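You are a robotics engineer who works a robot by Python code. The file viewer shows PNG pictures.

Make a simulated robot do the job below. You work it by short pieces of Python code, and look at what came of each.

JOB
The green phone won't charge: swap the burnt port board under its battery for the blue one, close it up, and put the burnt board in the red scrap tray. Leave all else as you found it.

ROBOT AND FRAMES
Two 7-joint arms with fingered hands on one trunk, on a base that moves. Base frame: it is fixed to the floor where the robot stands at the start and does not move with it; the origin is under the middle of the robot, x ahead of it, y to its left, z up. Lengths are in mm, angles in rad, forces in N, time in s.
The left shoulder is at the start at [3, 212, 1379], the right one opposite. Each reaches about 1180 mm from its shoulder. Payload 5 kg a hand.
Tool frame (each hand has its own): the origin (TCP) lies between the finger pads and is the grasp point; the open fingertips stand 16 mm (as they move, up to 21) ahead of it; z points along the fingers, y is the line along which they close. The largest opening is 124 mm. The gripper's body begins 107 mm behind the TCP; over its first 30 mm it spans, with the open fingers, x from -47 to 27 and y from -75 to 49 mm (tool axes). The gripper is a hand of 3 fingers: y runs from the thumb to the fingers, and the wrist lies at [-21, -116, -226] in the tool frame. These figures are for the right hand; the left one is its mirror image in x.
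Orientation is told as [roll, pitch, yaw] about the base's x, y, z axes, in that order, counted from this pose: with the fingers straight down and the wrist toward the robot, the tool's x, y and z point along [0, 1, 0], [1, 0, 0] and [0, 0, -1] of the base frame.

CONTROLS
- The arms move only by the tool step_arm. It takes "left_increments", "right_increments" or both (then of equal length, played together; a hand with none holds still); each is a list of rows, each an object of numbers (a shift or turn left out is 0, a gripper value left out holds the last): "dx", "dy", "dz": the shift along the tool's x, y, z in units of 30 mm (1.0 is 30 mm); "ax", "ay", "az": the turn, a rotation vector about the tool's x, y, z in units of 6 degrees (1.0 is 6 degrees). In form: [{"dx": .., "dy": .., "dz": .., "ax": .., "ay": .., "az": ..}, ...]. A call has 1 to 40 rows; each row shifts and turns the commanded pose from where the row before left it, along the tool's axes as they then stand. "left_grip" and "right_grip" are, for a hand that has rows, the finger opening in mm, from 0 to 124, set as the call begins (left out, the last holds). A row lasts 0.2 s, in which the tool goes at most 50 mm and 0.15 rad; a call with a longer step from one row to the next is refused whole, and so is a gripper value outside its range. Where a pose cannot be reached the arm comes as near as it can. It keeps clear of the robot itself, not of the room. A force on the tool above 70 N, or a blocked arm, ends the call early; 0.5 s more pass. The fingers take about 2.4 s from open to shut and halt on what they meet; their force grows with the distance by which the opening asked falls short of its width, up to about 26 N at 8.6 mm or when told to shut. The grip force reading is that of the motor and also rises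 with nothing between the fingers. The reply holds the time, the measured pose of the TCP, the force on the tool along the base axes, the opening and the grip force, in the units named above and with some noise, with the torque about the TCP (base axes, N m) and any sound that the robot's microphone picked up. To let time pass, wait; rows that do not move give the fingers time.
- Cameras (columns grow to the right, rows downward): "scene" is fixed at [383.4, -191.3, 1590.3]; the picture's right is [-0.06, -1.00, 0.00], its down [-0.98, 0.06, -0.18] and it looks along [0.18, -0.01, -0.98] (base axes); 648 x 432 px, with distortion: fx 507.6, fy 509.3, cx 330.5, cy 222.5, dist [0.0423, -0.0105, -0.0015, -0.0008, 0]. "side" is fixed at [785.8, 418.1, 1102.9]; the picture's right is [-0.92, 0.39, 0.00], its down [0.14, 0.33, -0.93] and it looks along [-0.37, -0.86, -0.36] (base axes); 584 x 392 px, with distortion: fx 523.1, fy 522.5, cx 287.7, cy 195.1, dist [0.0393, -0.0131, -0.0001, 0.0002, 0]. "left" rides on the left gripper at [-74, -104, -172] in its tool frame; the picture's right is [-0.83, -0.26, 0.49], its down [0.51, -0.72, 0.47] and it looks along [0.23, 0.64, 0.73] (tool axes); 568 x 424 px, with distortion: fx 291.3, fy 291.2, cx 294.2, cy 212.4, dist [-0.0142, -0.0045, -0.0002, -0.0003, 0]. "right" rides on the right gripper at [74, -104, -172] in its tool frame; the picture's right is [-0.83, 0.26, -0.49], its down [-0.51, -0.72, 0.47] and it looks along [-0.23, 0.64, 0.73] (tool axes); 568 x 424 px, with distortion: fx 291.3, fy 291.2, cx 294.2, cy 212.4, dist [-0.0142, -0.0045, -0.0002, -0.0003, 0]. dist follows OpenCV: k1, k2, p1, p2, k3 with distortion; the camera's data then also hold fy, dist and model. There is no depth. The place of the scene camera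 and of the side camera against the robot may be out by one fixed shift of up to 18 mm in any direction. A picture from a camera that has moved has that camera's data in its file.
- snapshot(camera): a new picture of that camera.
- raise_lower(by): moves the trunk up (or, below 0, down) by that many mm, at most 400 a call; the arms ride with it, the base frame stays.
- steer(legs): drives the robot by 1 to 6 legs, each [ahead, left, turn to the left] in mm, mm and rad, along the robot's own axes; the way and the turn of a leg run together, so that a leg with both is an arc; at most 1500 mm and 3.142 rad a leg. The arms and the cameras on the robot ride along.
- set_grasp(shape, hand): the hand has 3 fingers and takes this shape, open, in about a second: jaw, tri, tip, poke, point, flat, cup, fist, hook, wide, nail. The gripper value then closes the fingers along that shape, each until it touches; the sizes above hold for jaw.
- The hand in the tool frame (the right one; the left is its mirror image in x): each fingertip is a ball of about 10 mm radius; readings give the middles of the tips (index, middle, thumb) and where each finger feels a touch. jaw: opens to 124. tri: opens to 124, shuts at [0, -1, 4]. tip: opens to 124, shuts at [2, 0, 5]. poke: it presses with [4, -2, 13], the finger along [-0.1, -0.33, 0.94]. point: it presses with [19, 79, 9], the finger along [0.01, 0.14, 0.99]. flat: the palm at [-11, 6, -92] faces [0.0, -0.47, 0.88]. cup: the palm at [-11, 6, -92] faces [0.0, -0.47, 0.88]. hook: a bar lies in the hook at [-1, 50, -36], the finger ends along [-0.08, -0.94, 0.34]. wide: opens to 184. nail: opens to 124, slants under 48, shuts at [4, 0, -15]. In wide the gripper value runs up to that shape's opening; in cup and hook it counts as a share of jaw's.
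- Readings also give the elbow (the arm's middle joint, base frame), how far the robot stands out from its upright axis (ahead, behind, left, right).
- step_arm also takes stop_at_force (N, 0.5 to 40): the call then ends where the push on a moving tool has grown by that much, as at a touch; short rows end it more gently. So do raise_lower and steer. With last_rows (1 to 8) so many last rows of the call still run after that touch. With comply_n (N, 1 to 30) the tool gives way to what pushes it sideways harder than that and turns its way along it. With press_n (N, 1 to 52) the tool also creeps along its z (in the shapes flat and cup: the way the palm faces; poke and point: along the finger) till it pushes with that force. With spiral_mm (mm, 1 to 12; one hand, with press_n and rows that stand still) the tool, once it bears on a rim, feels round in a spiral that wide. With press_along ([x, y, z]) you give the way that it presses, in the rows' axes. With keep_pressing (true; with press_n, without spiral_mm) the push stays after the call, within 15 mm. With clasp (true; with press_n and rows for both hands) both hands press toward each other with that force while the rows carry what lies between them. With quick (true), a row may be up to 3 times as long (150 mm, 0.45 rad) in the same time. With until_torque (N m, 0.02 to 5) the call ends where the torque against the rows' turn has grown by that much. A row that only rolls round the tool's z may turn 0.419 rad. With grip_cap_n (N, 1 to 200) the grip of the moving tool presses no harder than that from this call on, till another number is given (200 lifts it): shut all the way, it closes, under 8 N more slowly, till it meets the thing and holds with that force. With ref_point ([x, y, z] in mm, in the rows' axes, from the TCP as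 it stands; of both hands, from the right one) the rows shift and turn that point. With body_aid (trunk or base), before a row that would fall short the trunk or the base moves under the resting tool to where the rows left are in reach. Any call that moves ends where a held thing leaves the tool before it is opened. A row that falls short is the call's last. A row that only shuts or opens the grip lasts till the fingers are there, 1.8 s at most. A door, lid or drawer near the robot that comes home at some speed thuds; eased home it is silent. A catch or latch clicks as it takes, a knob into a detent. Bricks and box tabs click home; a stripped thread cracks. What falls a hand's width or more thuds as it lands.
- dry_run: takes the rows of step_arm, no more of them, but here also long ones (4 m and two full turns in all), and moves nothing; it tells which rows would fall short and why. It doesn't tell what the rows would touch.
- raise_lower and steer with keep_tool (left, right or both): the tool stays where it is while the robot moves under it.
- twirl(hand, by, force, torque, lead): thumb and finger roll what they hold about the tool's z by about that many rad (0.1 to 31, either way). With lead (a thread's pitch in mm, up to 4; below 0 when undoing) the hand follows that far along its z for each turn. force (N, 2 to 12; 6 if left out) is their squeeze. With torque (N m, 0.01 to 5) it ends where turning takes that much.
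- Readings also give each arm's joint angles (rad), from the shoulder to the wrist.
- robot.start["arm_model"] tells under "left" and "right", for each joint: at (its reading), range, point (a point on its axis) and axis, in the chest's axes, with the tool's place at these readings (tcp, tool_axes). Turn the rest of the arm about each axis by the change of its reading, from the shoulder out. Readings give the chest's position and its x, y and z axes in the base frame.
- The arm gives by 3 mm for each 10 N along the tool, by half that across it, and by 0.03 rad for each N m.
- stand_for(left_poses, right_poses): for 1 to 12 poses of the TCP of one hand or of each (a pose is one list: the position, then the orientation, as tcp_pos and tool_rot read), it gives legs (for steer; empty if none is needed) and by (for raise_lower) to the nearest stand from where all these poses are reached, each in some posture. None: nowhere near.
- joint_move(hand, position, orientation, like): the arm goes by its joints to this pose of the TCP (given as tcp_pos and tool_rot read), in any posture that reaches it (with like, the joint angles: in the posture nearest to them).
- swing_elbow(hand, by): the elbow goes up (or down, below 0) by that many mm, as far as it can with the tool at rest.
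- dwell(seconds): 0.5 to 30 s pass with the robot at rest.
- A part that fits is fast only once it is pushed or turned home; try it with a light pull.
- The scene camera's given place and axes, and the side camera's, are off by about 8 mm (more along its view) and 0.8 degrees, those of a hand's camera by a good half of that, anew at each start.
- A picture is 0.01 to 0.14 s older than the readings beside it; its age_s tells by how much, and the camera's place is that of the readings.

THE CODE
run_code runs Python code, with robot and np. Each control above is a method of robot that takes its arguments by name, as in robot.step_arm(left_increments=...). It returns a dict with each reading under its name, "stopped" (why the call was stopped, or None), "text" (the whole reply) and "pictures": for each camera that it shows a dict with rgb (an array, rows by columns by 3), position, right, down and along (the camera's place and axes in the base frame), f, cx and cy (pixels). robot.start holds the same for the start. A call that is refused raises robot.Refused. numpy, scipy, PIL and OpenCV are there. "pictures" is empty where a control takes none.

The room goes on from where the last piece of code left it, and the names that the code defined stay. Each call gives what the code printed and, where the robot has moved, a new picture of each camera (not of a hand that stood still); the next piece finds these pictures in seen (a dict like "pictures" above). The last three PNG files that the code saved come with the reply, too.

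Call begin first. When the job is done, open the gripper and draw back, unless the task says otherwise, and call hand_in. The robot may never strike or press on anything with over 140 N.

Request:
begin()

```text
The code runs in /workdir/runs/start0.
time: 0.0
left_tcp_pos: [600.5, -7.9, 931.0]
left_tool_rot: [0.0, 0.0, -0.002]
left_ft_force: [1.4, -0.2, -0.1]
left_ft_torque: [0.05, 0.02, 0.01]
left_finger_gap: 123.9
left_grasp_force: 0.1
left_shape: jaw
left_fingertips: [[-8.8, 70.7, 4.0], [16.3, 70.9, 5.1], [0.5, -71.3, 1.6]]
left_joint angles: [0.593, 0.312, -0.77, 1.977, 0.099, -1.635, 0.82]
left_elbow: [240.0, 333.8, 978.3]
right_tcp_pos: [328.3, -256.7, 856.3]
right_tool_rot: [0.0, 0.003, 0.0]
right_ft_force: [-0.7, 0.4, -0.6]
right_ft_torque: [0.01, 0.01, 0.02]
right_finger_gap: 123.6
right_grasp_force: 0.0
right_shape: jaw
right_fingertips: [[9.1, 71.3, 4.2], [-15.6, 72.3, 4.9], [-0.2, -72.3, 1.2]]
right_joint angles: [-0.429, 0.119, 0.147, 2.478, 0.187, -1.297, 0.003]
right_elbow: [-213.0, -274.6, 956.6]
trunk travel left (down, up): [-563.0, 0.0]
robot x, y, heading: [1.7, -1.1, 0.005]
stands out: [697.0, 291.0, 422.0, 351.0]
chest position: [-16.8, -1.6, 1380.9]
chest axes: [[0.9931, 0.0, -0.1172], [0.0, 1.0, 0.0], [0.1172, 0.0, 0.9931]]
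at 0 s; pictures: scene, right, left, side
```

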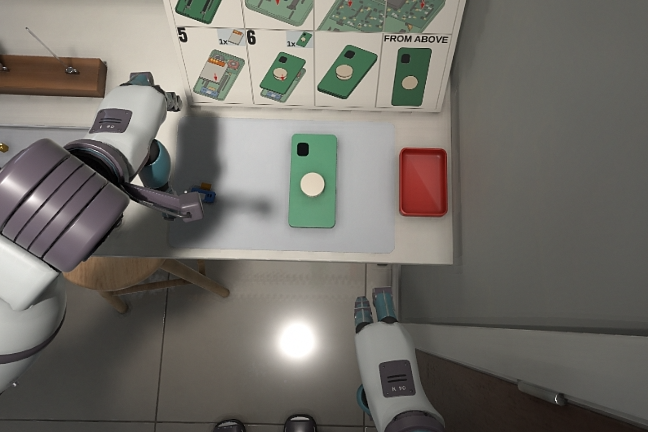

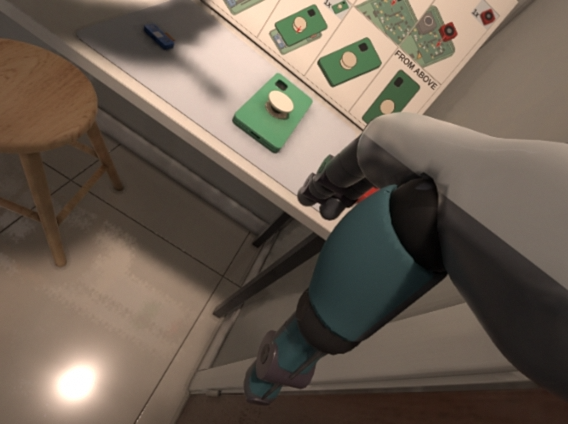

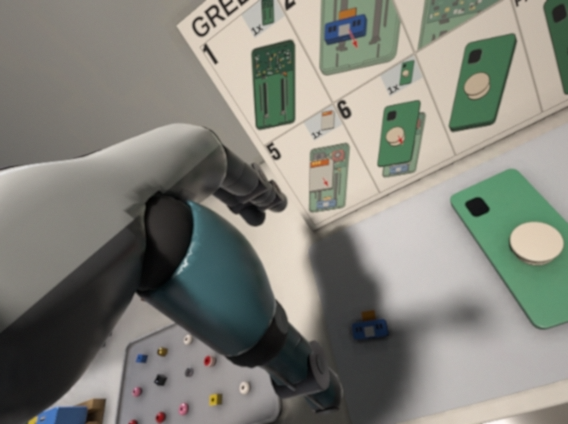

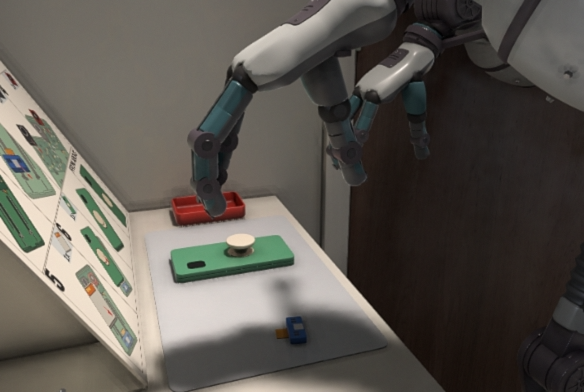

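```python
import cv2, json
from PIL import Image
print(robot.start.keys())
P=robot.start['pictures']
for k,v in P.items():
    print(k,{kk:(vv if kk!='rgb' else vv.shape) for kk,vv in v.items()})
def crop(pic,box,scale,name):
    im=pic['rgb'] if isinstance(pic,dict) else pic
    x0,y0,x1,y1=box
    c=im[y0:y1,x0:x1]
    c=cv2.resize(c,None,fx=scale,fy=scale,interpolation=cv2.INTER_CUBIC)
    Image.fromarray(c).save(name)
crop(P['scene'],(150,0,480,270),4,'a.png')
crop(P['left'],(170,0,568,260),3,'b.png')
crop(P['side'],(0,50,400,392),3,'c.png')
print(robot.start['arm_model'])
```

```text
dict_keys(['stopped', 'text', 'time', 'left_tcp_pos', 'left_tool_rot', 'left_ft_force', 'left_ft_torque', 'left_finger_gap', 'left_grasp_force', 'left_shape', 'left_fingertips', 'left_joint angles', 'left_elbow', 'right_tcp_pos', 'right_tool_rot', 'right_ft_force', 'right_ft_torque', 'right_finger_gap', 'right_grasp_force', 'right_shape', 'right_fingertips', 'right_joint angles', 'right_elbow', 'trunk travel left (down, up)', 'robot x, y, heading', 'stands out', 'chest position', 'chest axes', 'pictures', 'arm_model'])
scene {'position': array([ 383.4, -191.3, 1590.3]), 'right': array([-0.0576, -0.9983,  0.    ]), 'down': array([-0.9819,  0.0566, -0.1807]), 'along': array([ 0.1804, -0.0104, -0.9835]), 'f': 507.6, 'cx': 330.5, 'cy': 222.5, 'fy': 509.3, 'dist': array([ 0.0423, -0.0105, -0.0015, -0.0008,  0.    ]), 'model': 'radial', 'age_s': 0.076, 'rgb': (432, 648, 3)}
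right {'position': array([ 223. , -182.7, 1027.1]), 'right': array([ 0.2628, -0.8296,  0.4927]), 'down': array([-0.7227, -0.5075, -0.4691]), 'along': array([ 0.6392, -0.2328, -0.733 ]), 'f': 291.3, 'cx': 294.2, 'cy': 212.4, 'fy': 291.2, 'dist': array([-0.0142, -0.0045, -0.0002, -0.0003,  0.    ]), 'model': 'radial', 'age_s': 0.091, 'rgb': (424, 568, 3)}
left {'position': array([ 495.3,  -80.4, 1103.5]), 'right': array([-0.2623, -0.83  , -0.4921]), 'down': array([-0.7217,  0.5073, -0.471 ]), 'along': array([ 0.6406,  0.2316, -0.7321]), 'f': 291.3, 'cx': 294.2, 'cy': 212.4, 'fy': 291.2, 'dist': array([-0.0142, -0.0045, -0.0002, -0.0003,  0.    ]), 'model': 'radial', 'age_s': 0.087, 'rgb': (424, 568, 3)}
side {'position': array([ 785.8,  418.1, 1102.9]), 'right': array([-0.9189,  0.3944,  0.    ]), 'down': array([ 0.1401,  0.3264, -0.9348]), 'along': array([-0.3687, -0.859 , -0.3552]), 'f': 523.1, 'cx': 287.7, 'cy': 195.1, 'fy': 522.5, 'dist': array([ 0.0393, -0.0131, -0.0001,  0.0002,  0.    ]), 'model': 'radial', 'age_s': 0.091, 'rgb': (392, 584, 3)}
{'left': {'at': [0.59289, 0.31224, -0.77021, 1.97693, 0.09966, -1.63607, 0.82083], 'range': [[-1.15192, 2.96706], [-0.40143, 2.56563], [-2.56563, 2.56563], [0.03491, 2.51327], [-2.86234, 2.86234], [-2.00713, 2.00713], [-3.00197, 3.00197]], 'point': [[20.0, 127.9, 0.0], [20.0, 211.7, 0.0], [96.3, 255.8, -113.3], [300.1, 334.9, -369.5], [390.9, 232.5, -319.3], [525.0, 13.2, -164.0], [563.0, 13.2, -203.7]], 'axis': [[0.0, -1.0, 0.0], [0.8293, 0.0, 0.5588], [-0.5318, -0.3072, 0.7892], [-0.4542, -0.6831, -0.5719], [-0.4466, 0.7301, -0.5173], [-0.5287, -0.6817, -0.5058], [-0.6912, -0.0002, 0.7227]], 'slides': [False, False, False, False, False, False, False], 'tcp': [666.4, -8.1, -374.4], 'tool_axes': [[-0.0002, 1.0, 0.0001], [0.9931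, 0.0002, 0.1171], [0.1171, 0.0001, -0.9931]]}, 'right': {'at': [-0.42865, 0.11798, 0.14661, 2.47907, 0.1864, -1.29661, 0.00401], 'range': [[-1.15192, 2.96706], [-0.40143, 2.56563], [-2.56563, 2.56563], [0.03491, 2.51327], [-2.86234, 2.86234], [-2.00713, 2.00713], [-3.00197, 3.00197]], 'point': [[20.0, -128.0, 0.0], [20.0, -211.7, 0.0], [-39.3, -228.6, -129.6], [-144.9, -273.2, -446.3], [-3.5, -279.4, -411.2], [261.7, -278.4, -270.4], [299.7, -278.4, -310.2]], 'axis': [[0.0, -1.0, 0.0], [-0.9095, 0.0, 0.4156], [-0.4128, -0.1176, -0.9032], [-0.0845, -0.9824, 0.1666], [0.8833, 0.0035, 0.4688], [0.0024, -1.0, 0.003], [0.6904, -0.0005, -0.7234]], 'slides': [False, False, False, False, False, False, False], 'tcp': [402.9, -257.2, -481.0], 'tool_axes': [[0.0005, 1.0, -0.0003], [0.9932, -0.0005, 0.1161], [0.116, -0.0003, -0.9932]]}}
at 0 s; pictures: a.png, b.png, c.png
```

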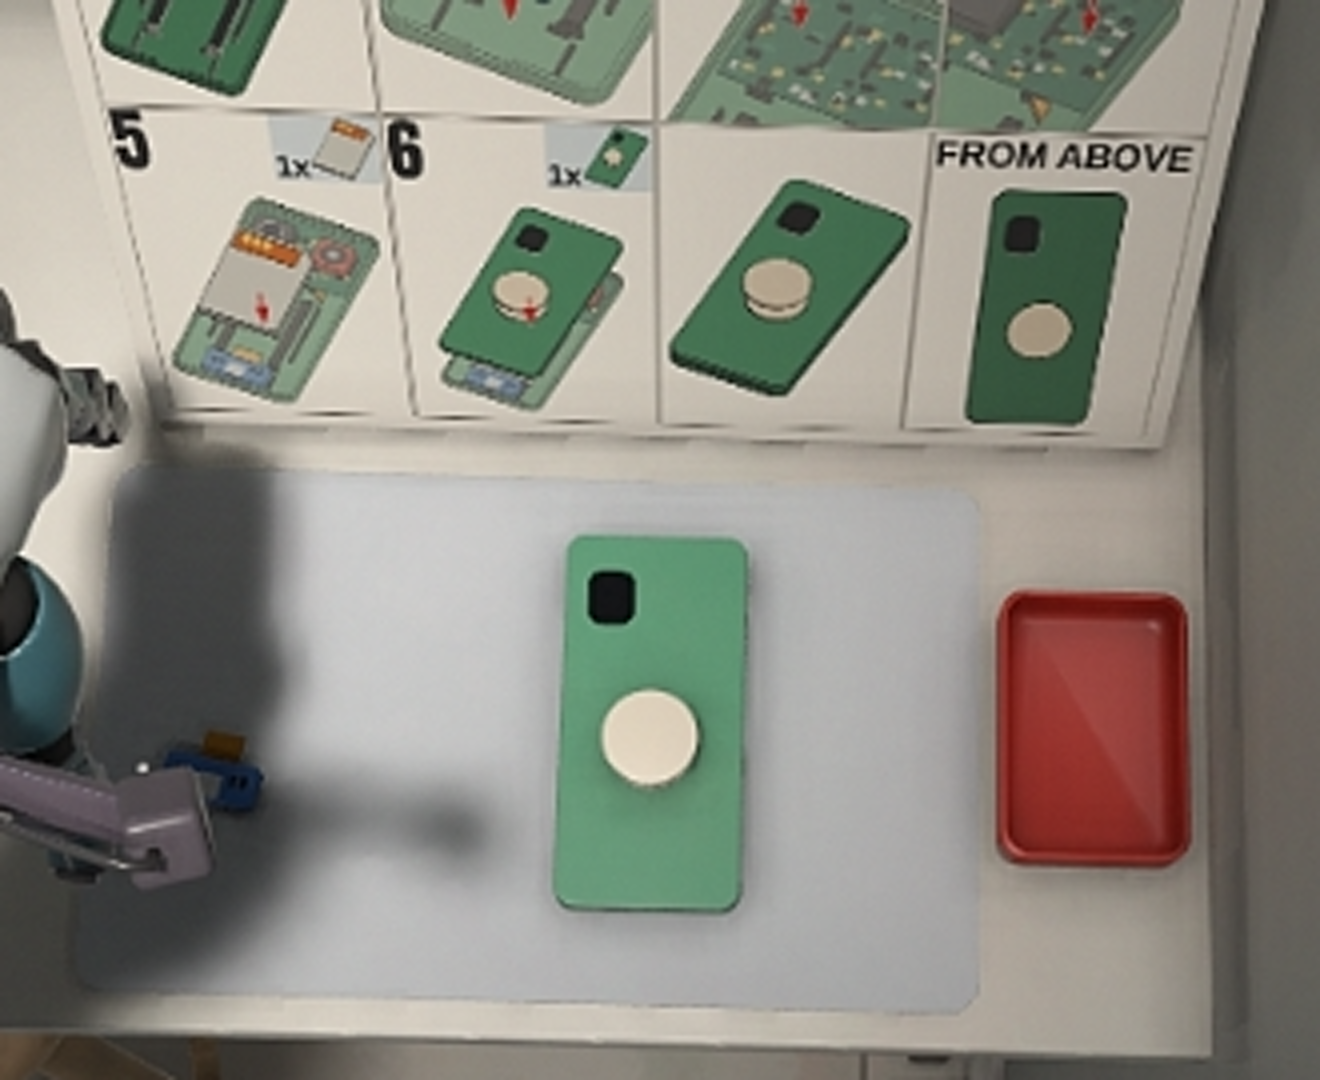

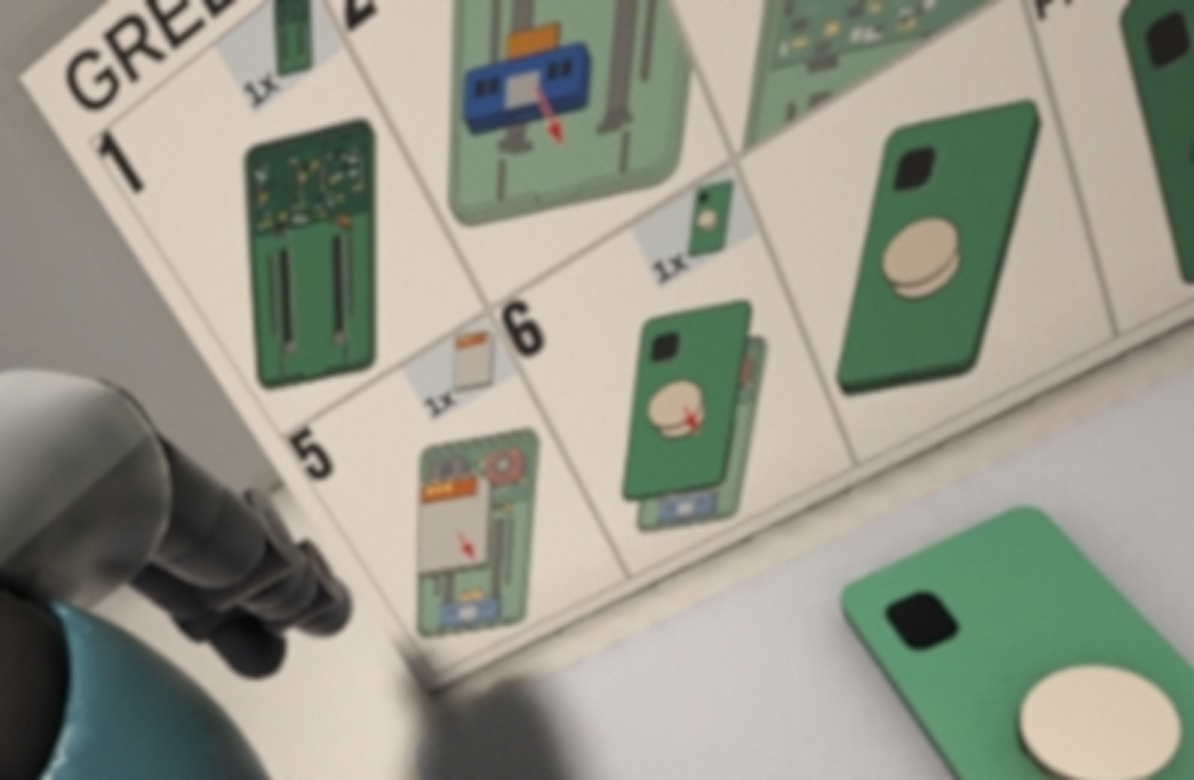

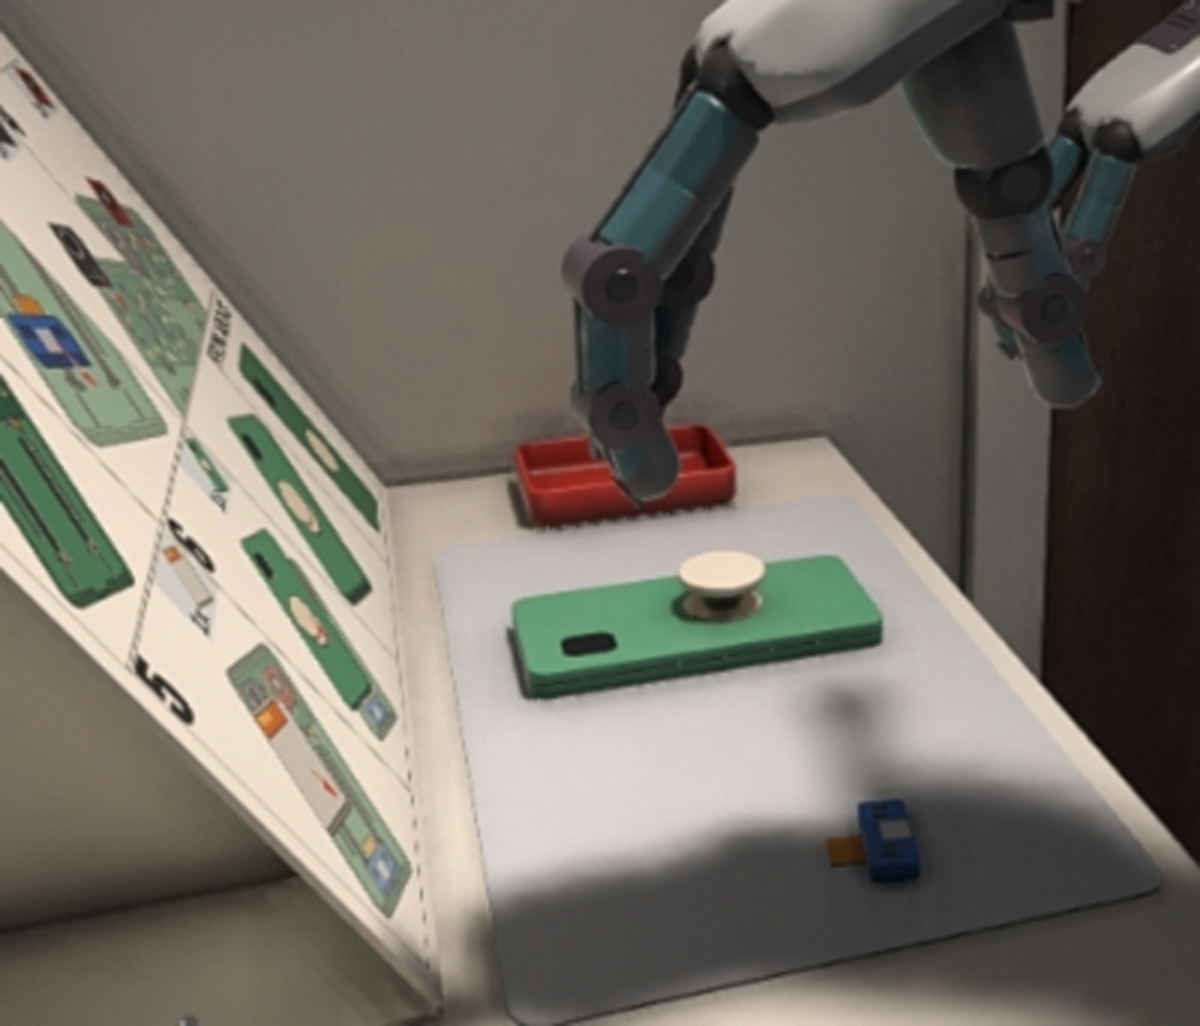

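```python
from scipy.spatial.transform import Rotation as Rot
R0=np.array([[0,1,0],[1,0,0],[0,0,-1.]]).T
def Rof(rpy): return Rot.from_euler('xyz',rpy).as_matrix()@R0
def rpy_of(R): return Rot.from_matrix(R@R0.T).as_euler('xyz')
def Kof(p): return np.array([[p['f'],0,p['cx']],[0,p['fy'],p['cy']],[0,0,1.]])
def Rc(p): return np.array([p['right'],p['down'],p['along']]).T
def ray(p,u,v):
    n=cv2.undistortPoints(np.array([[[u,v]]],float),Kof(p),np.array(p['dist'],float))[0,0]
    d=Rc(p)@np.array([n[0],n[1],1.]); return np.array(p['position'],float),d/np.linalg.norm(d)
def onz(p,u,v,z):
    o,d=ray(p,u,v); return o+d*(z-o[2])/d[2]
def proj(p,X):
    X=np.atleast_2d(np.array(X,float)); c=(X-p['position'])@Rc(p)
    uv,_=cv2.projectPoints(c.reshape(-1,1,3),np.zeros(3),np.zeros(3),Kof(p),np.array(p['dist'],float))
    return uv.reshape(-1,2)
def tri(*obs):
    A=np.zeros((3,3));b=np.zeros(3);rs=[]
    for p,u,v in obs:
        o,d=ray(p,u,v);M=np.eye(3)-np.outer(d,d);A+=M;b+=M@o;rs.append((o,d))
    X=np.linalg.solve(A,b)
    return X,[float(np.linalg.norm(np.cross(X-o,d))) for o,d in rs]
np.set_printoptions(precision=2,suppress=True,linewidth=160)
print('knob',tri((P['scene'],312.5,184.3),(P['side'],240.5,240.3),(P['left'],536.5,242),(P['right'],281,101)))
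print('knob hands',tri((P['left'],536.5,242),(P['right'],281,101)))
print('cam',tri((P['scene'],302.8,149.5),(P['side'],196,264.7),(P['left'],477.5,206.7)))
print('blue',tri((P['side'],298,326.5),(P['left'],370,329),(P['right'],158,37)))
print('tray',tri((P['scene'],423,182),(P['side'],208,205)))
S=robot.start
```

```text
knob (array([ 589.91, -182.32,  797.34]), [8.406233875078629, 6.308409707664048, 7.742086963805562, 3.23912438345014])
knob hands (array([ 582.52, -184.48,  799.2 ]), [1.712420465702367, 1.7124204657022528])
cam (array([ 654.45, -168.84,  783.23]), [7.99041087875746, 5.7016415411036165, 9.626154573196622])
blue (array([585.57, -10.08, 771.34]), [4.4702488809183185, 1.4937402159938096, 4.464523729585061])
tray (array([ 591.62, -355.51,  785.76]), [2.58245098298372, 2.582450982983644])
at 0 s; pictures: none, as the robot has not moved
```

```python
last={'r':S}
def upd(r):
    last['r']=r; return r
def pose(h):
    r=last['r']; return np.array(r[h+'_tcp_pos'],float),Rof(r[h+'_tool_rot'])
def rows_to(p0,Ra,p1,Rb,step=25,astep=0.1,n=None):
    rv=Rot.from_matrix(Ra.T@Rb).as_rotvec()
    if n is None: n=int(max(1,np.ceil(np.linalg.norm(p1-p0)/step),np.ceil(np.linalg.norm(rv)/astep)))
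    rows=[];R=Ra.copy();dR=Rot.from_rotvec(rv/n).as_matrix()
    for i in range(n):
        d=R.T@(p1-p0)/n/30; a=np.degrees(rv/n)/6
        rows.append(dict(dx=float(d[0]),dy=float(d[1]),dz=float(d[2]),ax=float(a[0]),ay=float(a[1]),az=float(a[2])))
        R=R@dR
    return rows
def show(r,hs=('left','right')):
    print('t',r['time'],'stopped:',r['stopped'])
    for h in hs:
        print(' ',h,'pos',r[h+'_tcp_pos'],'rot',r[h+'_tool_rot'],'F',r[h+'_ft_force'],'T',r[h+'_ft_torque'],'gap',r[h+'_finger_gap'],'gf',r[h+'_grasp_force'])
    known=set(S.keys())
    for k in r:
        if k not in known: print('  *',k,r[k])
def move(h,p,rpy=None,step=25,astep=0.1,grip=None,tail=0,quiet=False,**kw):
    p0,Ra=pose(h); Rb=Ra if rpy is None else (Rof(rpy) if np.ndim(rpy)==1 else rpy)
    rows=rows_to(p0,Ra,np.array(p,float),Rb,step,astep)+[dict(dx=0.)]*tail
    a={h+'_increments':rows}
    if grip is not None: a[h+'_grip']=grip
    r=upd(robot.step_arm(**a,**kw))
    if not quiet: show(r,(h,))
    return r
def snap(c):
    r=robot.snapshot(camera=c); return r['pictures'][c]
r=move('left',[560,-20,1030],[0,-0.3,-0.2])
print(r['text'])
```

```text
t 1.5 stopped: None
  left pos [560.0, -19.1, 1030.7] rot [0.007, -0.304, -0.198] F [0.0, 0.5, 0.6] T [0.01, -0.02, 0.01] gap 123.9 gf 0.0
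  * left joints allow a turn about the tool's z of [4.712, -1.571]
time: 1.5
left_tcp_pos: [560.0, -19.1, 1030.7]
left_tool_rot: [0.007, -0.304, -0.198]
left_ft_force: [0.0, 0.5, 0.6]
left_ft_torque: [0.01, -0.02, 0.01]
left_finger_gap: 123.9
left_grasp_force: 0.0
left_shape: jaw
left_fingertips: [[-8.8, 70.7, 4.0], [16.3, 70.9, 5.1], [0.5, -71.3, 1.6]]
left_joint angles: [0.572, 0.414, -0.815, 2.265, 0.003, -1.524, 0.764]
left_elbow: [219.9, 380.6, 987.1]
right_tcp_pos: [328.0, -256.6, 856.3]
right_tool_rot: [0.0, 0.003, 0.0]
right_ft_force: [-0.4, 0.0, 0.9]
right_ft_torque: [0.02, -0.01, -0.02]
right_finger_gap: 123.7
right_grasp_force: 0.0
right_shape: jaw
right_fingertips: [[9.1, 71.3, 4.2], [-15.6, 72.3, 4.9], [-0.2, -72.3, 1.2]]
right_joint angles: [-0.429, 0.119, 0.147, 2.478, 0.187, -1.297, 0.003]
right_elbow: [-213.0, -274.6, 956.6]
left joints allow a turn about the tool's z of: [4.712, -1.571]
trunk travel left (down, up): [-563.0, 0.0]
robot x, y, heading: [1.7, -1.1, 0.005]
stands out: [649.0, 291.0, 470.0, 351.0]
chest position: [-17.2, -1.5, 1381.0]
chest axes: [[0.9932, 0.0, -0.1162], [0.0, 1.0, -0.0001], [0.1162, 0.0001, 0.9932]]
at 2 s; pictures: scene, left, side
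```

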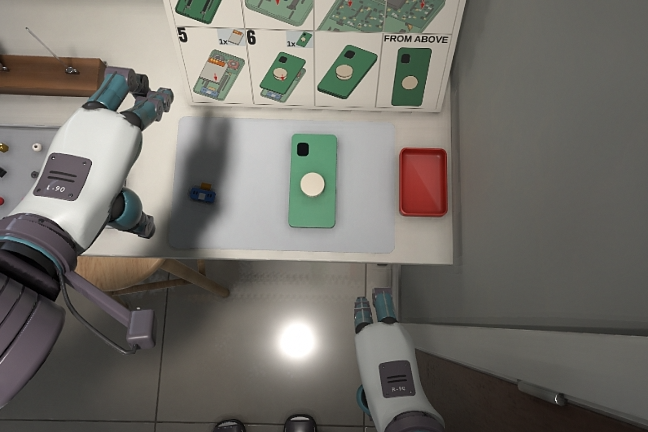

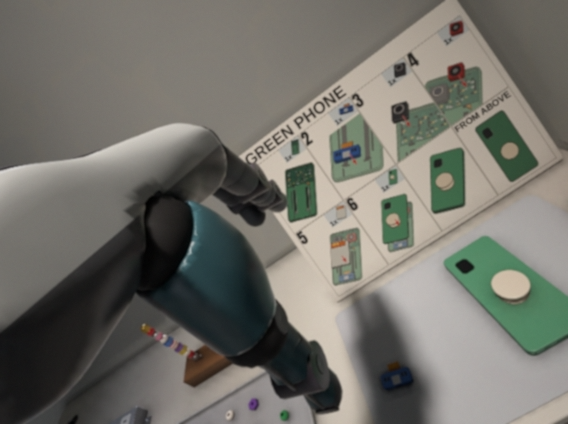

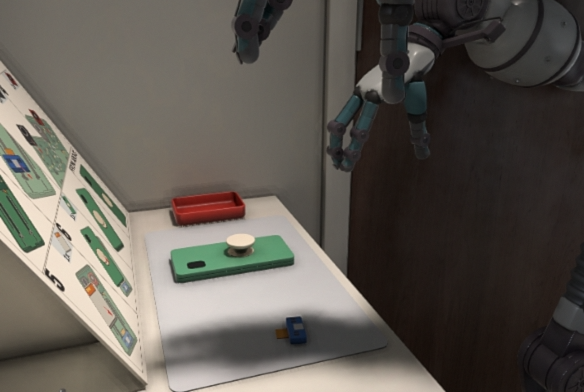

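```python
L1=seen['left']
print('bl',tri((L1,338,301),(P['left'],314,231),(P['side'],147,389)))
print('tl',tri((L1,238,152),(P['left'],177,26)))
print('bl scene',tri((P['scene'],189,105),(P['side'],147,389)))
print('br',tri((P['scene'],441,111),(P['side'],129,212),(L1,566,162)))
crop(L1,(230,0,568,310),4,'a.png')
```

```text
bl (array([748.14,   7.84, 760.13]), [0.31282334776203063, 3.6829319708348254, 3.4229974916198236])
tl (array([ 834.78,  -16.23, 1044.19]), [5.344855775264162, 5.344855775264134])
bl scene (array([750.  ,  26.53, 776.75]), [2.757076283412276, 2.757076283412047])
br (array([ 708.34, -402.75,  770.72]), [7.3866369714405, 6.395572277395564, 11.754305842607966])
at 2 s; pictures: a.png
```

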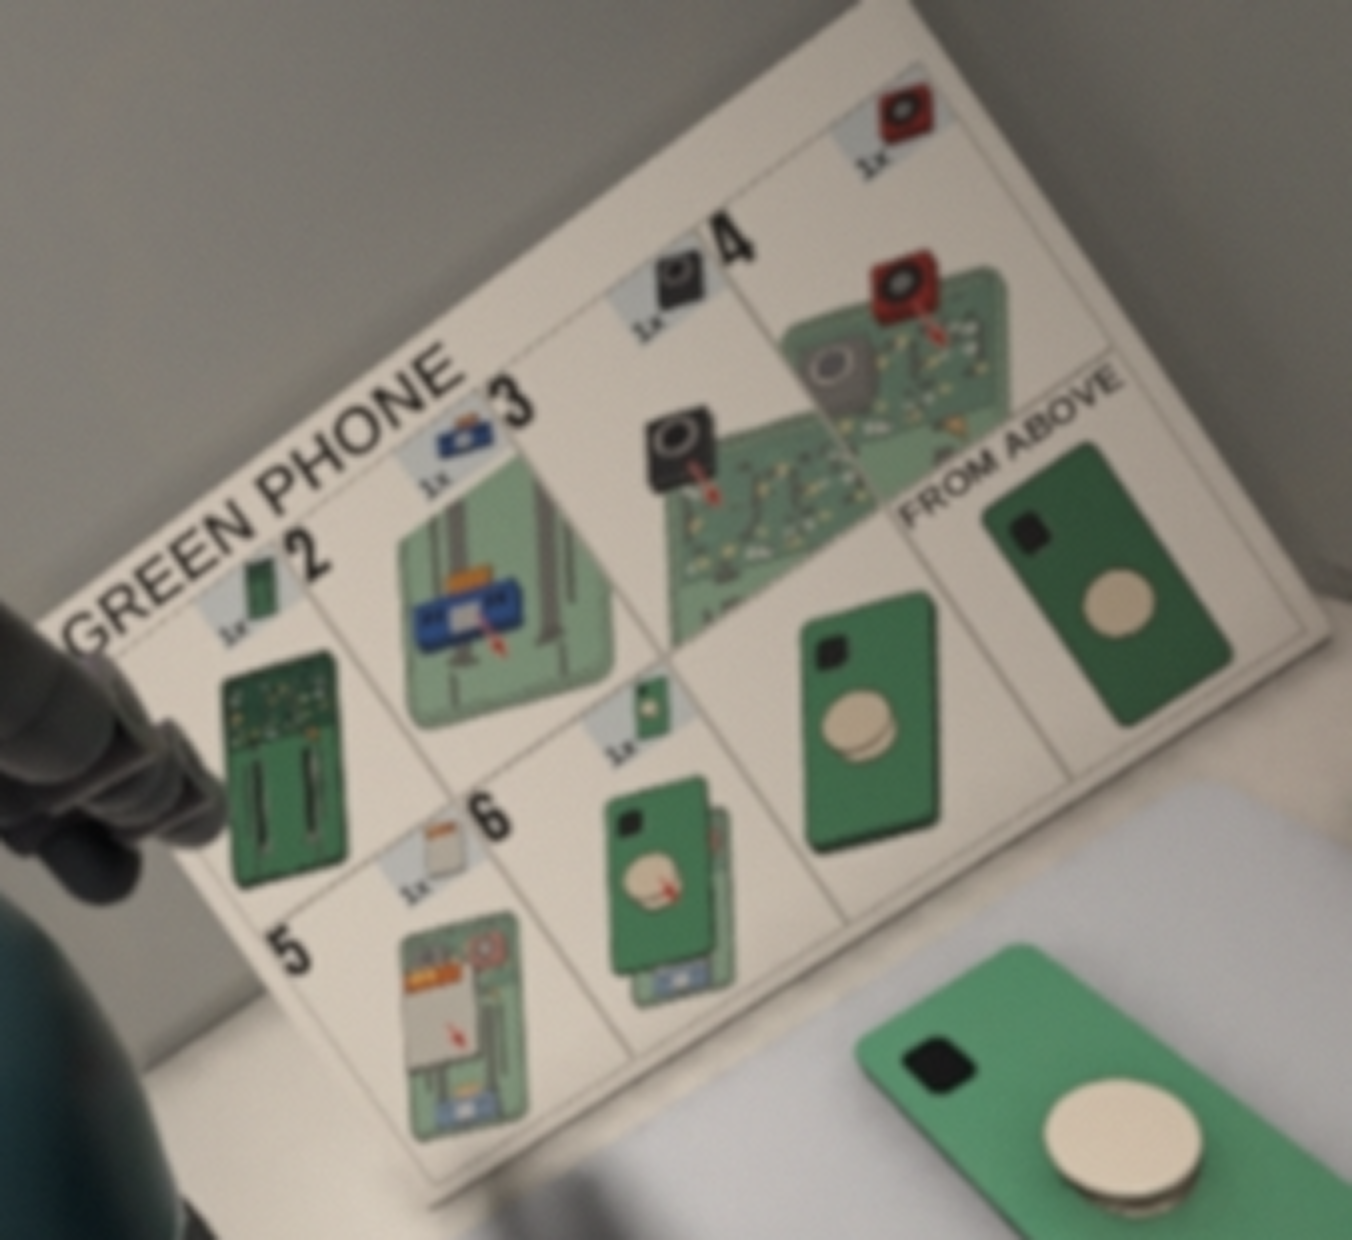

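```python
r=move('left',[540,110,980],[0,0,0])
r=move('right',[400,-200,920],[0,0,0])
r=move('right',[540,-130,880],[0,0,0])
print(r['right_elbow'],r['stands out'])
print('door handle',onz(P['scene'],540,395,1000),onz(P['scene'],540,395,900), 'wall',onz(P['scene'],453,200,765),onz(P['scene'],453,264,765))
```

```text
t 3.3 stopped: None
  left pos [541.5, 108.1, 978.2] rot [-0.006, 0.007, 0.0] F [-1.0, -0.2, -0.7] T [0.01, -0.02, 0.0] gap 123.9 gf 0.1
  * left joints allow a turn about the tool's z of [4.363, -0.524]
t 4.3 stopped: stopped in row 3 (right hand): the arm was blocked; the commanded pose is now the measured one
  right pos [340.6, -245.1, 868.5] rot [-0.002, 0.001, 0.0] F [0.3, -0.1, 0.4] T [0.0, 0.02, 0.01] gap 123.7 gf 0.1
  * right joints allow a turn about the tool's z of [0.349, -4.887]
  * the right forearm leant on something, up to 31 N 
  * stops so far 1
  * stopped in row 3 (right hand) the arm was blocked; the commanded pose is now the measured one
t 5.9 stopped: stopped in row 2 (right hand): the arm was blocked (forearm on something outside); the commanded pose is now the measured one
  right pos [345.6, -238.6, 873.6] rot [0.013, -0.004, -0.003] F [0.1, -0.4, -0.6] T [-0.04, 0.01, -0.03] gap 123.8 gf 0.1
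  * right joints allow a turn about the tool's z of [0.349, -4.887]
  * the right forearm leant on something, up to 57 N 
  * hardest press of base, trunk or arm so far 35 N
  * stops so far 2
  * stopped in row 2 (right hand) the arm was blocked (forearm on something outside); the commanded pose is now the measured one
[-182.4, -265.7, 940.7] [638.0, 262.0, 536.0, 340.0]
door handle [ 285.57 -417.31 1000.  ] [ 269.  -455.6  900. ] wall [ 560.82 -405.6   765.  ] [ 454.99 -394.91  765.  ]
at 6 s; hardest press of base, trunk or arm so far: 35 N; pictures: scene, right, left, side
```

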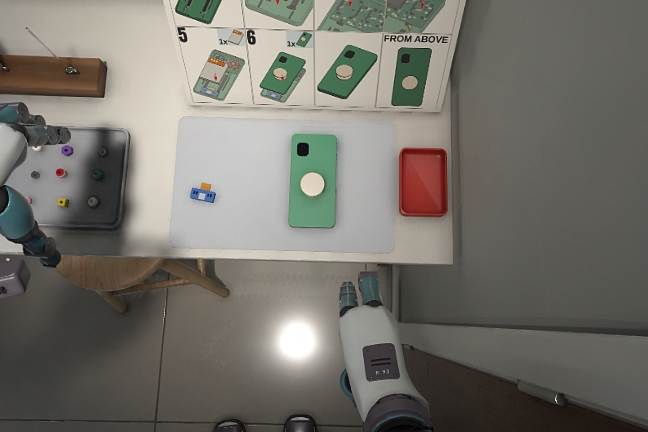

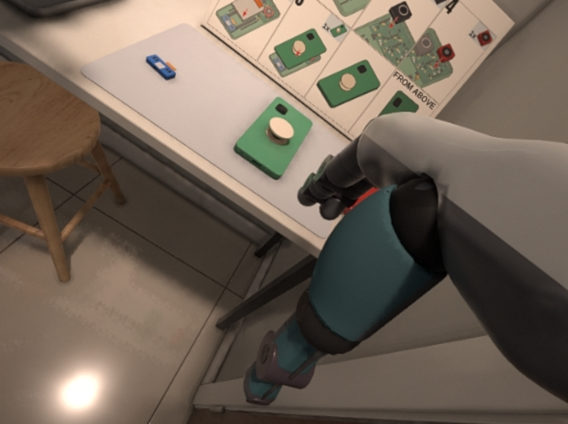

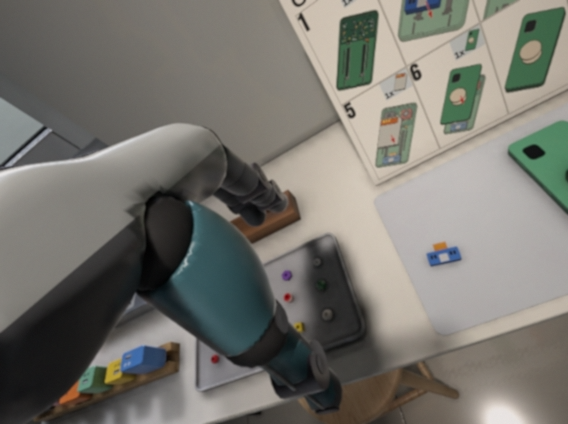

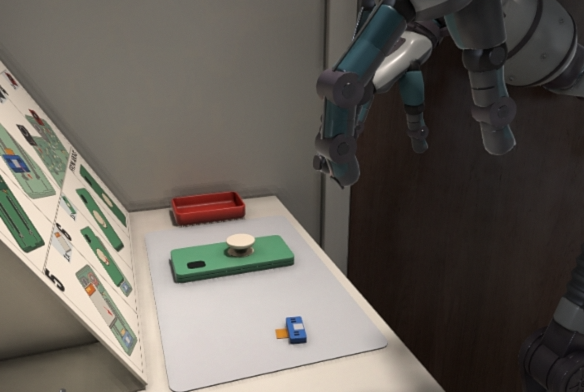

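```python
class Stop(Exception): pass
def move(h,p,rpy=None,step=25,astep=0.1,grip=None,tail=0,quiet=False,ok=False,**kw):
    p0,Ra=pose(h); Rb=Ra if rpy is None else (Rof(rpy) if np.ndim(rpy)==1 else rpy)
    rows=rows_to(p0,Ra,np.array(p,float),Rb,step,astep)+[dict(dx=0.)]*tail
    a={h+'_increments':rows}
    if grip is not None: a[h+'_grip']=grip
    r=upd(robot.step_arm(**a,**kw))
    if not quiet or r['stopped']: show(r,(h,))
    if r['stopped'] and not ok: raise Stop(r['stopped'])
    return r
def show(r,hs=('left','right')):
    print('t',r['time'],'stopped:',r['stopped'])
    for h in hs:
        print(' ',h,'pos',r[h+'_tcp_pos'],'rot',r[h+'_tool_rot'],'F',r[h+'_ft_force'],'T',r[h+'_ft_torque'],'gap',r[h+'_finger_gap'],'gf',r[h+'_grasp_force'],'elb',r[h+'_elbow'])
    known=set(S.keys())
    for k in r:
        if k not in known and 'joints allow' not in k and 'so far' not in k: print('  *',k,r[k])
r=upd(robot.steer(legs=[[0,170,0]]))
show(r);print(r['robot x, y, heading'],r['stands out'])
```

```text
t 7.9 stopped: None
  left pos [545.1, 278.5, 995.7] rot [-0.006, -0.02, -0.004] F [0.6, -0.3, 0.4] T [-0.05, -0.01, -0.01] gap 123.9 gf 0.1 elb [189.9, 610.9, 1010.0]
  right pos [347.6, -67.7, 872.7] rot [0.011, -0.004, -0.001] F [0.4, 0.3, -0.2] T [-0.05, -0.02, -0.03] gap 123.8 gf 0.0 elb [-186.9, -99.5, 940.2]
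[-2.8, 167.2, 0.002] [640.0, 262.0, 535.0, 339.0]
at 8 s; hardest press of base, trunk or arm so far: 35 N; pictures: scene, right, left, side
```

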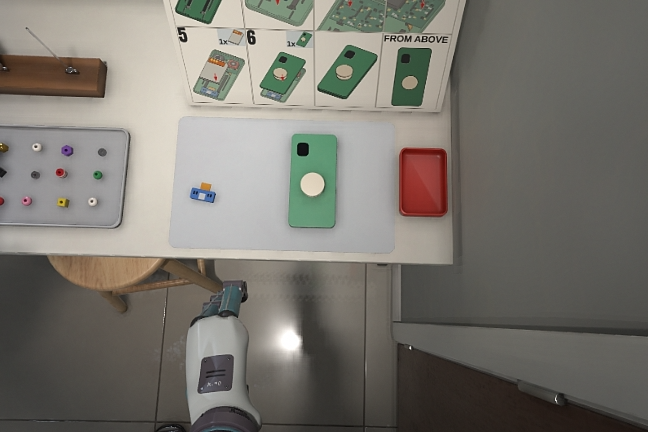

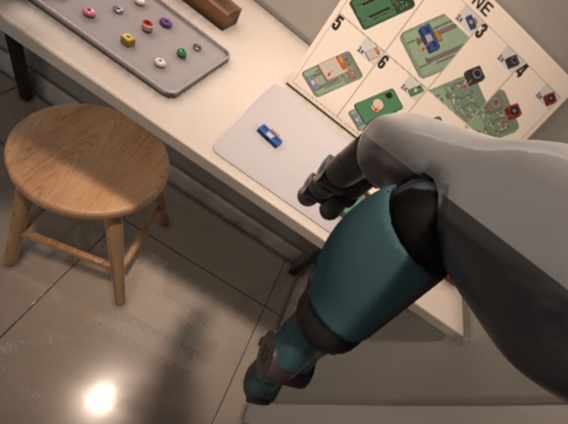

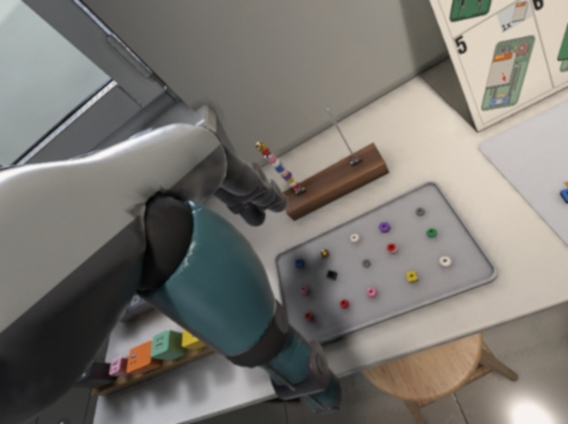

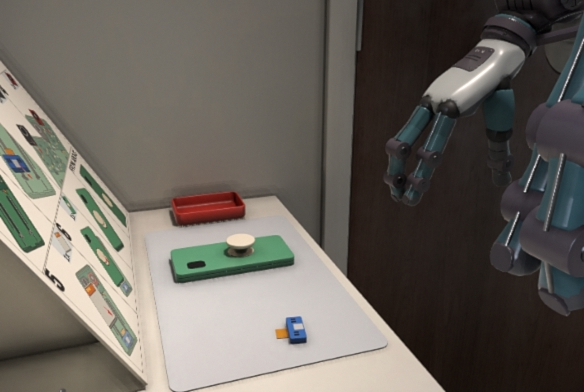

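```python
r=move('right',[420,-70,900],[0,0,0],step=15)
r=move('right',[540,-190,870],[0,0,0],step=15)
print(r['stands out'])
R1=r['pictures']['right']
crop(R1,(150,0,450,300),4,'a.png')
```

```text
t 10.5 stopped: None
  right pos [422.1, -70.3, 900.9] rot [-0.001, -0.012, -0.001] F [-0.1, -0.6, -0.2] T [-0.01, -0.01, 0.0] gap 123.8 gf 0.1 elb [-86.0, -160.9, 920.7]
t 13.3 stopped: None
  right pos [537.4, -191.7, 868.2] rot [0.002, -0.002, 0.004] F [0.2, 0.1, -0.6] T [0.03, 0.02, 0.06] gap 123.8 gf 0.0 elb [4.6, -223.7, 936.6]
[640.0, 260.0, 533.0, 469.0]
Traceback (most recent call last):
  File "code7", line 5, in <module>
    R1=r['pictures']['right']
       ~~~~~~~~~~~~~^^^^^^^^^
KeyError: 'right'
at 13 s; hardest press of base, trunk or arm so far: 35 N; pictures: scene, right, side
```

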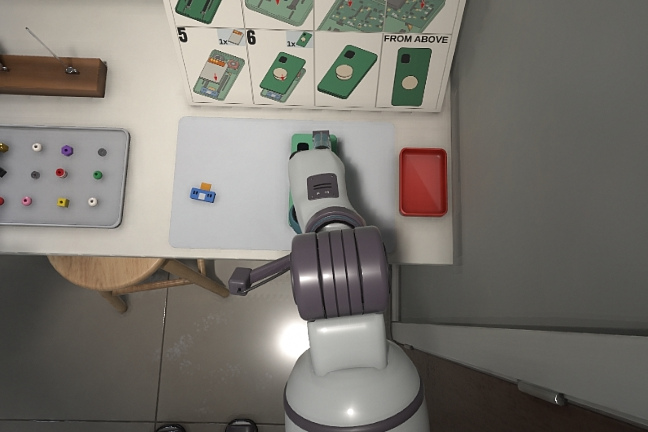

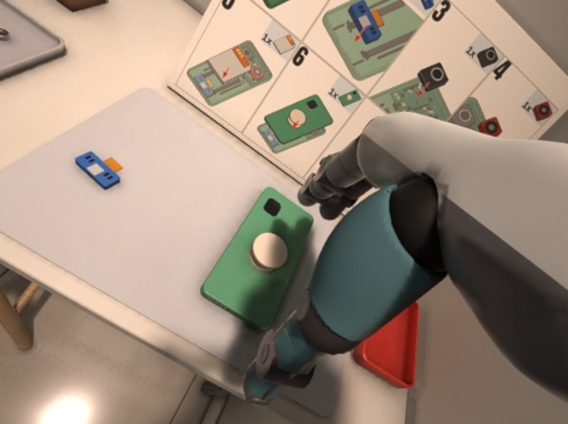

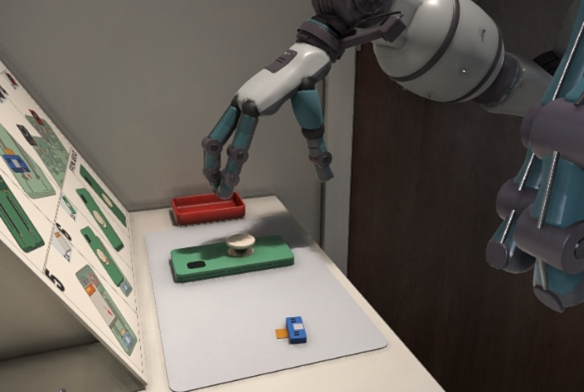

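```python
def avg(c,n=6):
    ps=[snap(c) for i in range(n)]
    p=dict(ps[-1]); p['rgb']=np.clip(np.mean([q['rgb'].astype(float) for q in ps],0)+.5,0,255).astype(np.uint8)
    for k in ('position','right','down','along'): p[k]=np.mean([q[k] for q in ps],0)
    return p
def crop(pic,box,scale,name,gamma=1.0,grid=True):
    im=pic['rgb'] if isinstance(pic,dict) else pic
    x0,y0,x1,y1=[int(v) for v in box]
    x0=max(x0,0);y0=max(y0,0)
    c=im[y0:y1,x0:x1]
    if gamma!=1: c=(255*(c/255.)**gamma).astype(np.uint8)
    c=cv2.resize(c,None,fx=scale,fy=scale,interpolation=cv2.INTER_CUBIC).copy()
    if grid:
        st=10 if scale>=6 else 20
        for x in range((x0//st+1)*st,x1,st):
            X=int((x-x0+.5)*scale);cv2.line(c,(X,0),(X,8),(255,255,0),1);cv2.putText(c,str(x),(X-14,20),0,0.42,(255,255,0),1)
        for y in range((y0//st+1)*st,y1,st):
            Y=int((y-y0+.5)*scale);cv2.line(c,(0,Y),(8,Y),(255,255,0),1);cv2.putText(c,str(y),(10,Y+4),0,0.42,(255,255,0),1)
    Image.fromarray(c).save(name)
R1=avg('right'); SD0=avg('side')
crop(R1,(180,170,330,340),6,'a.png',0.8)
crop(SD0,(160,220,320,355),8,'b.png',0.7)
crop(R1,(180,0,420,170),5,'c.png')
print(R1['position'],last['r']['time'])
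```

```text
[ 433.5 -117.8 1039. ] 13.3
at 13 s; hardest press of base, trunk or arm so far: 35 N; pictures: a.png, b.png, c.png
```

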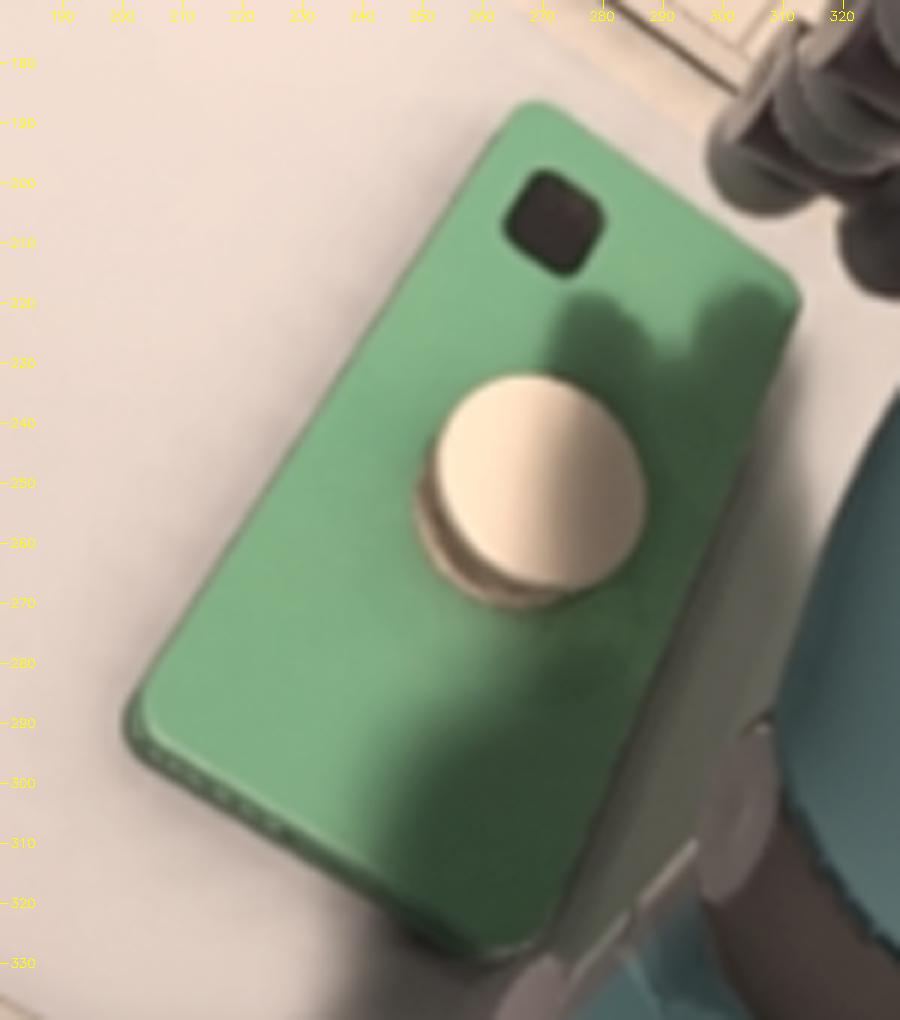

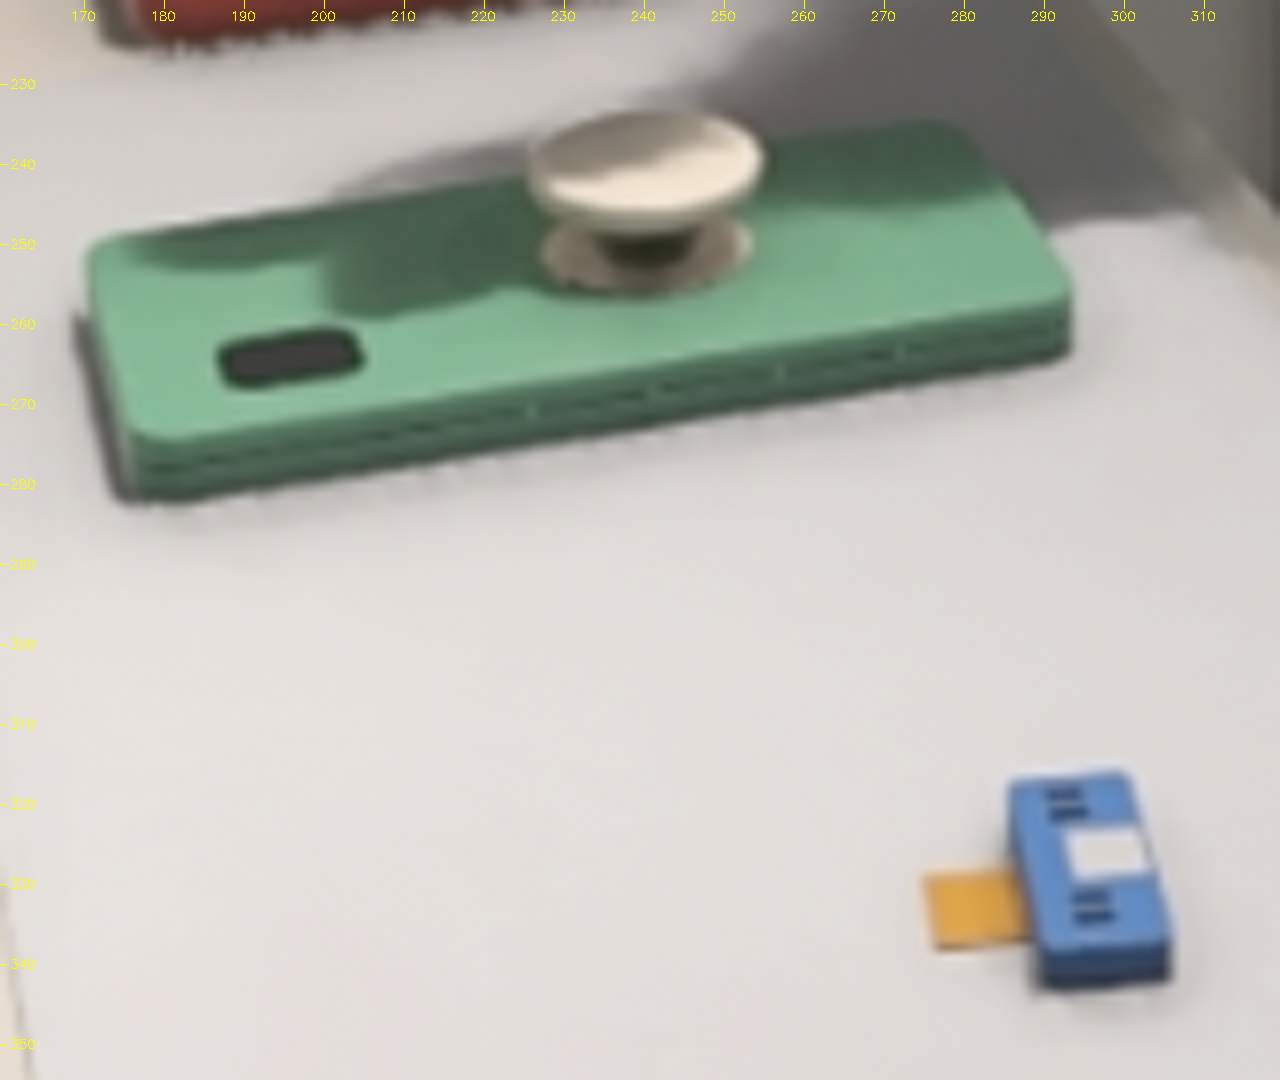

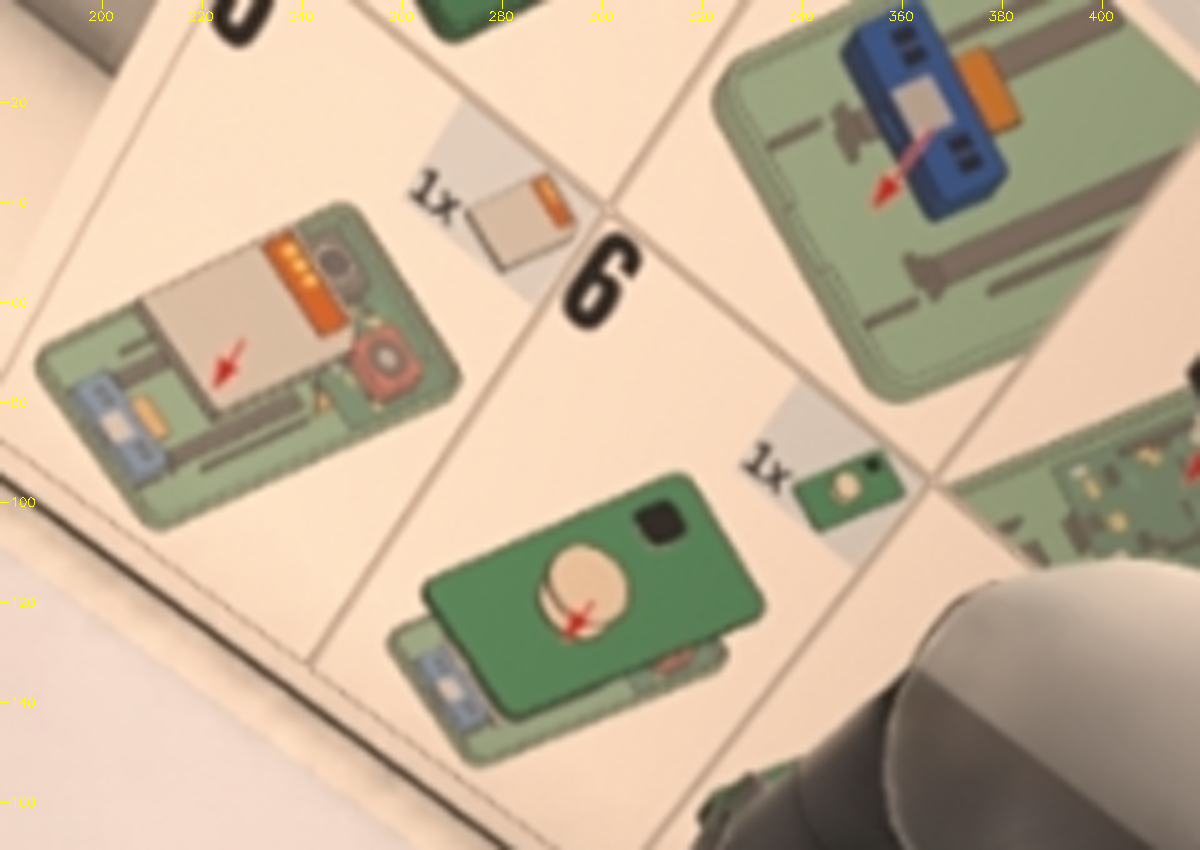

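```python
import time
def dry(h,p,rpy):
    p0,Ra=pose(h)
    rows=rows_to(p0,Ra,np.array(p,float),Rof(rpy),50,0.15)
    r=robot.dry_run(**{h+'_increments':rows}); return r
r=dry('right',[560,-60,900],[0,0,-0.6]); print(r)
r=dry('left',[585,-184,800],[0,0,-1.66]); print(r)
print(robot.snapshot(camera='right').keys())
```

```text
{'stopped': None, 'text': 'every row is in reach\nright fingertips at the last pose, as now bent (base frame): [[624.0, -93.0, 894.0], [611.0, -114.0, 894.0], [502.0, -19.0, 898.0]]', 'every row is in reach': '', 'right fingertips at the last pose, as now bent (base frame)': [[624.0, -93.0, 894.0], [611.0, -114.0, 894.0], [502.0, -19.0, 898.0]], 'pictures': {}}
{'stopped': None, 'text': 'every row is in reach\nleft fingertips at the last pose, as now bent (base frame): [[569.0, -252.0, 798.0], [594.0, -256.0, 797.0], [590.0, -111.0, 800.0]]', 'every row is in reach': '', 'left fingertips at the last pose, as now bent (base frame)': [[569.0, -252.0, 798.0], [594.0, -256.0, 797.0], [590.0, -111.0, 800.0]], 'pictures': {}}
dict_keys(['stopped', 'text', 'taken', 'pictures'])
at 13 s; hardest press of base, trunk or arm so far: 35 N; pictures: scene, side
```

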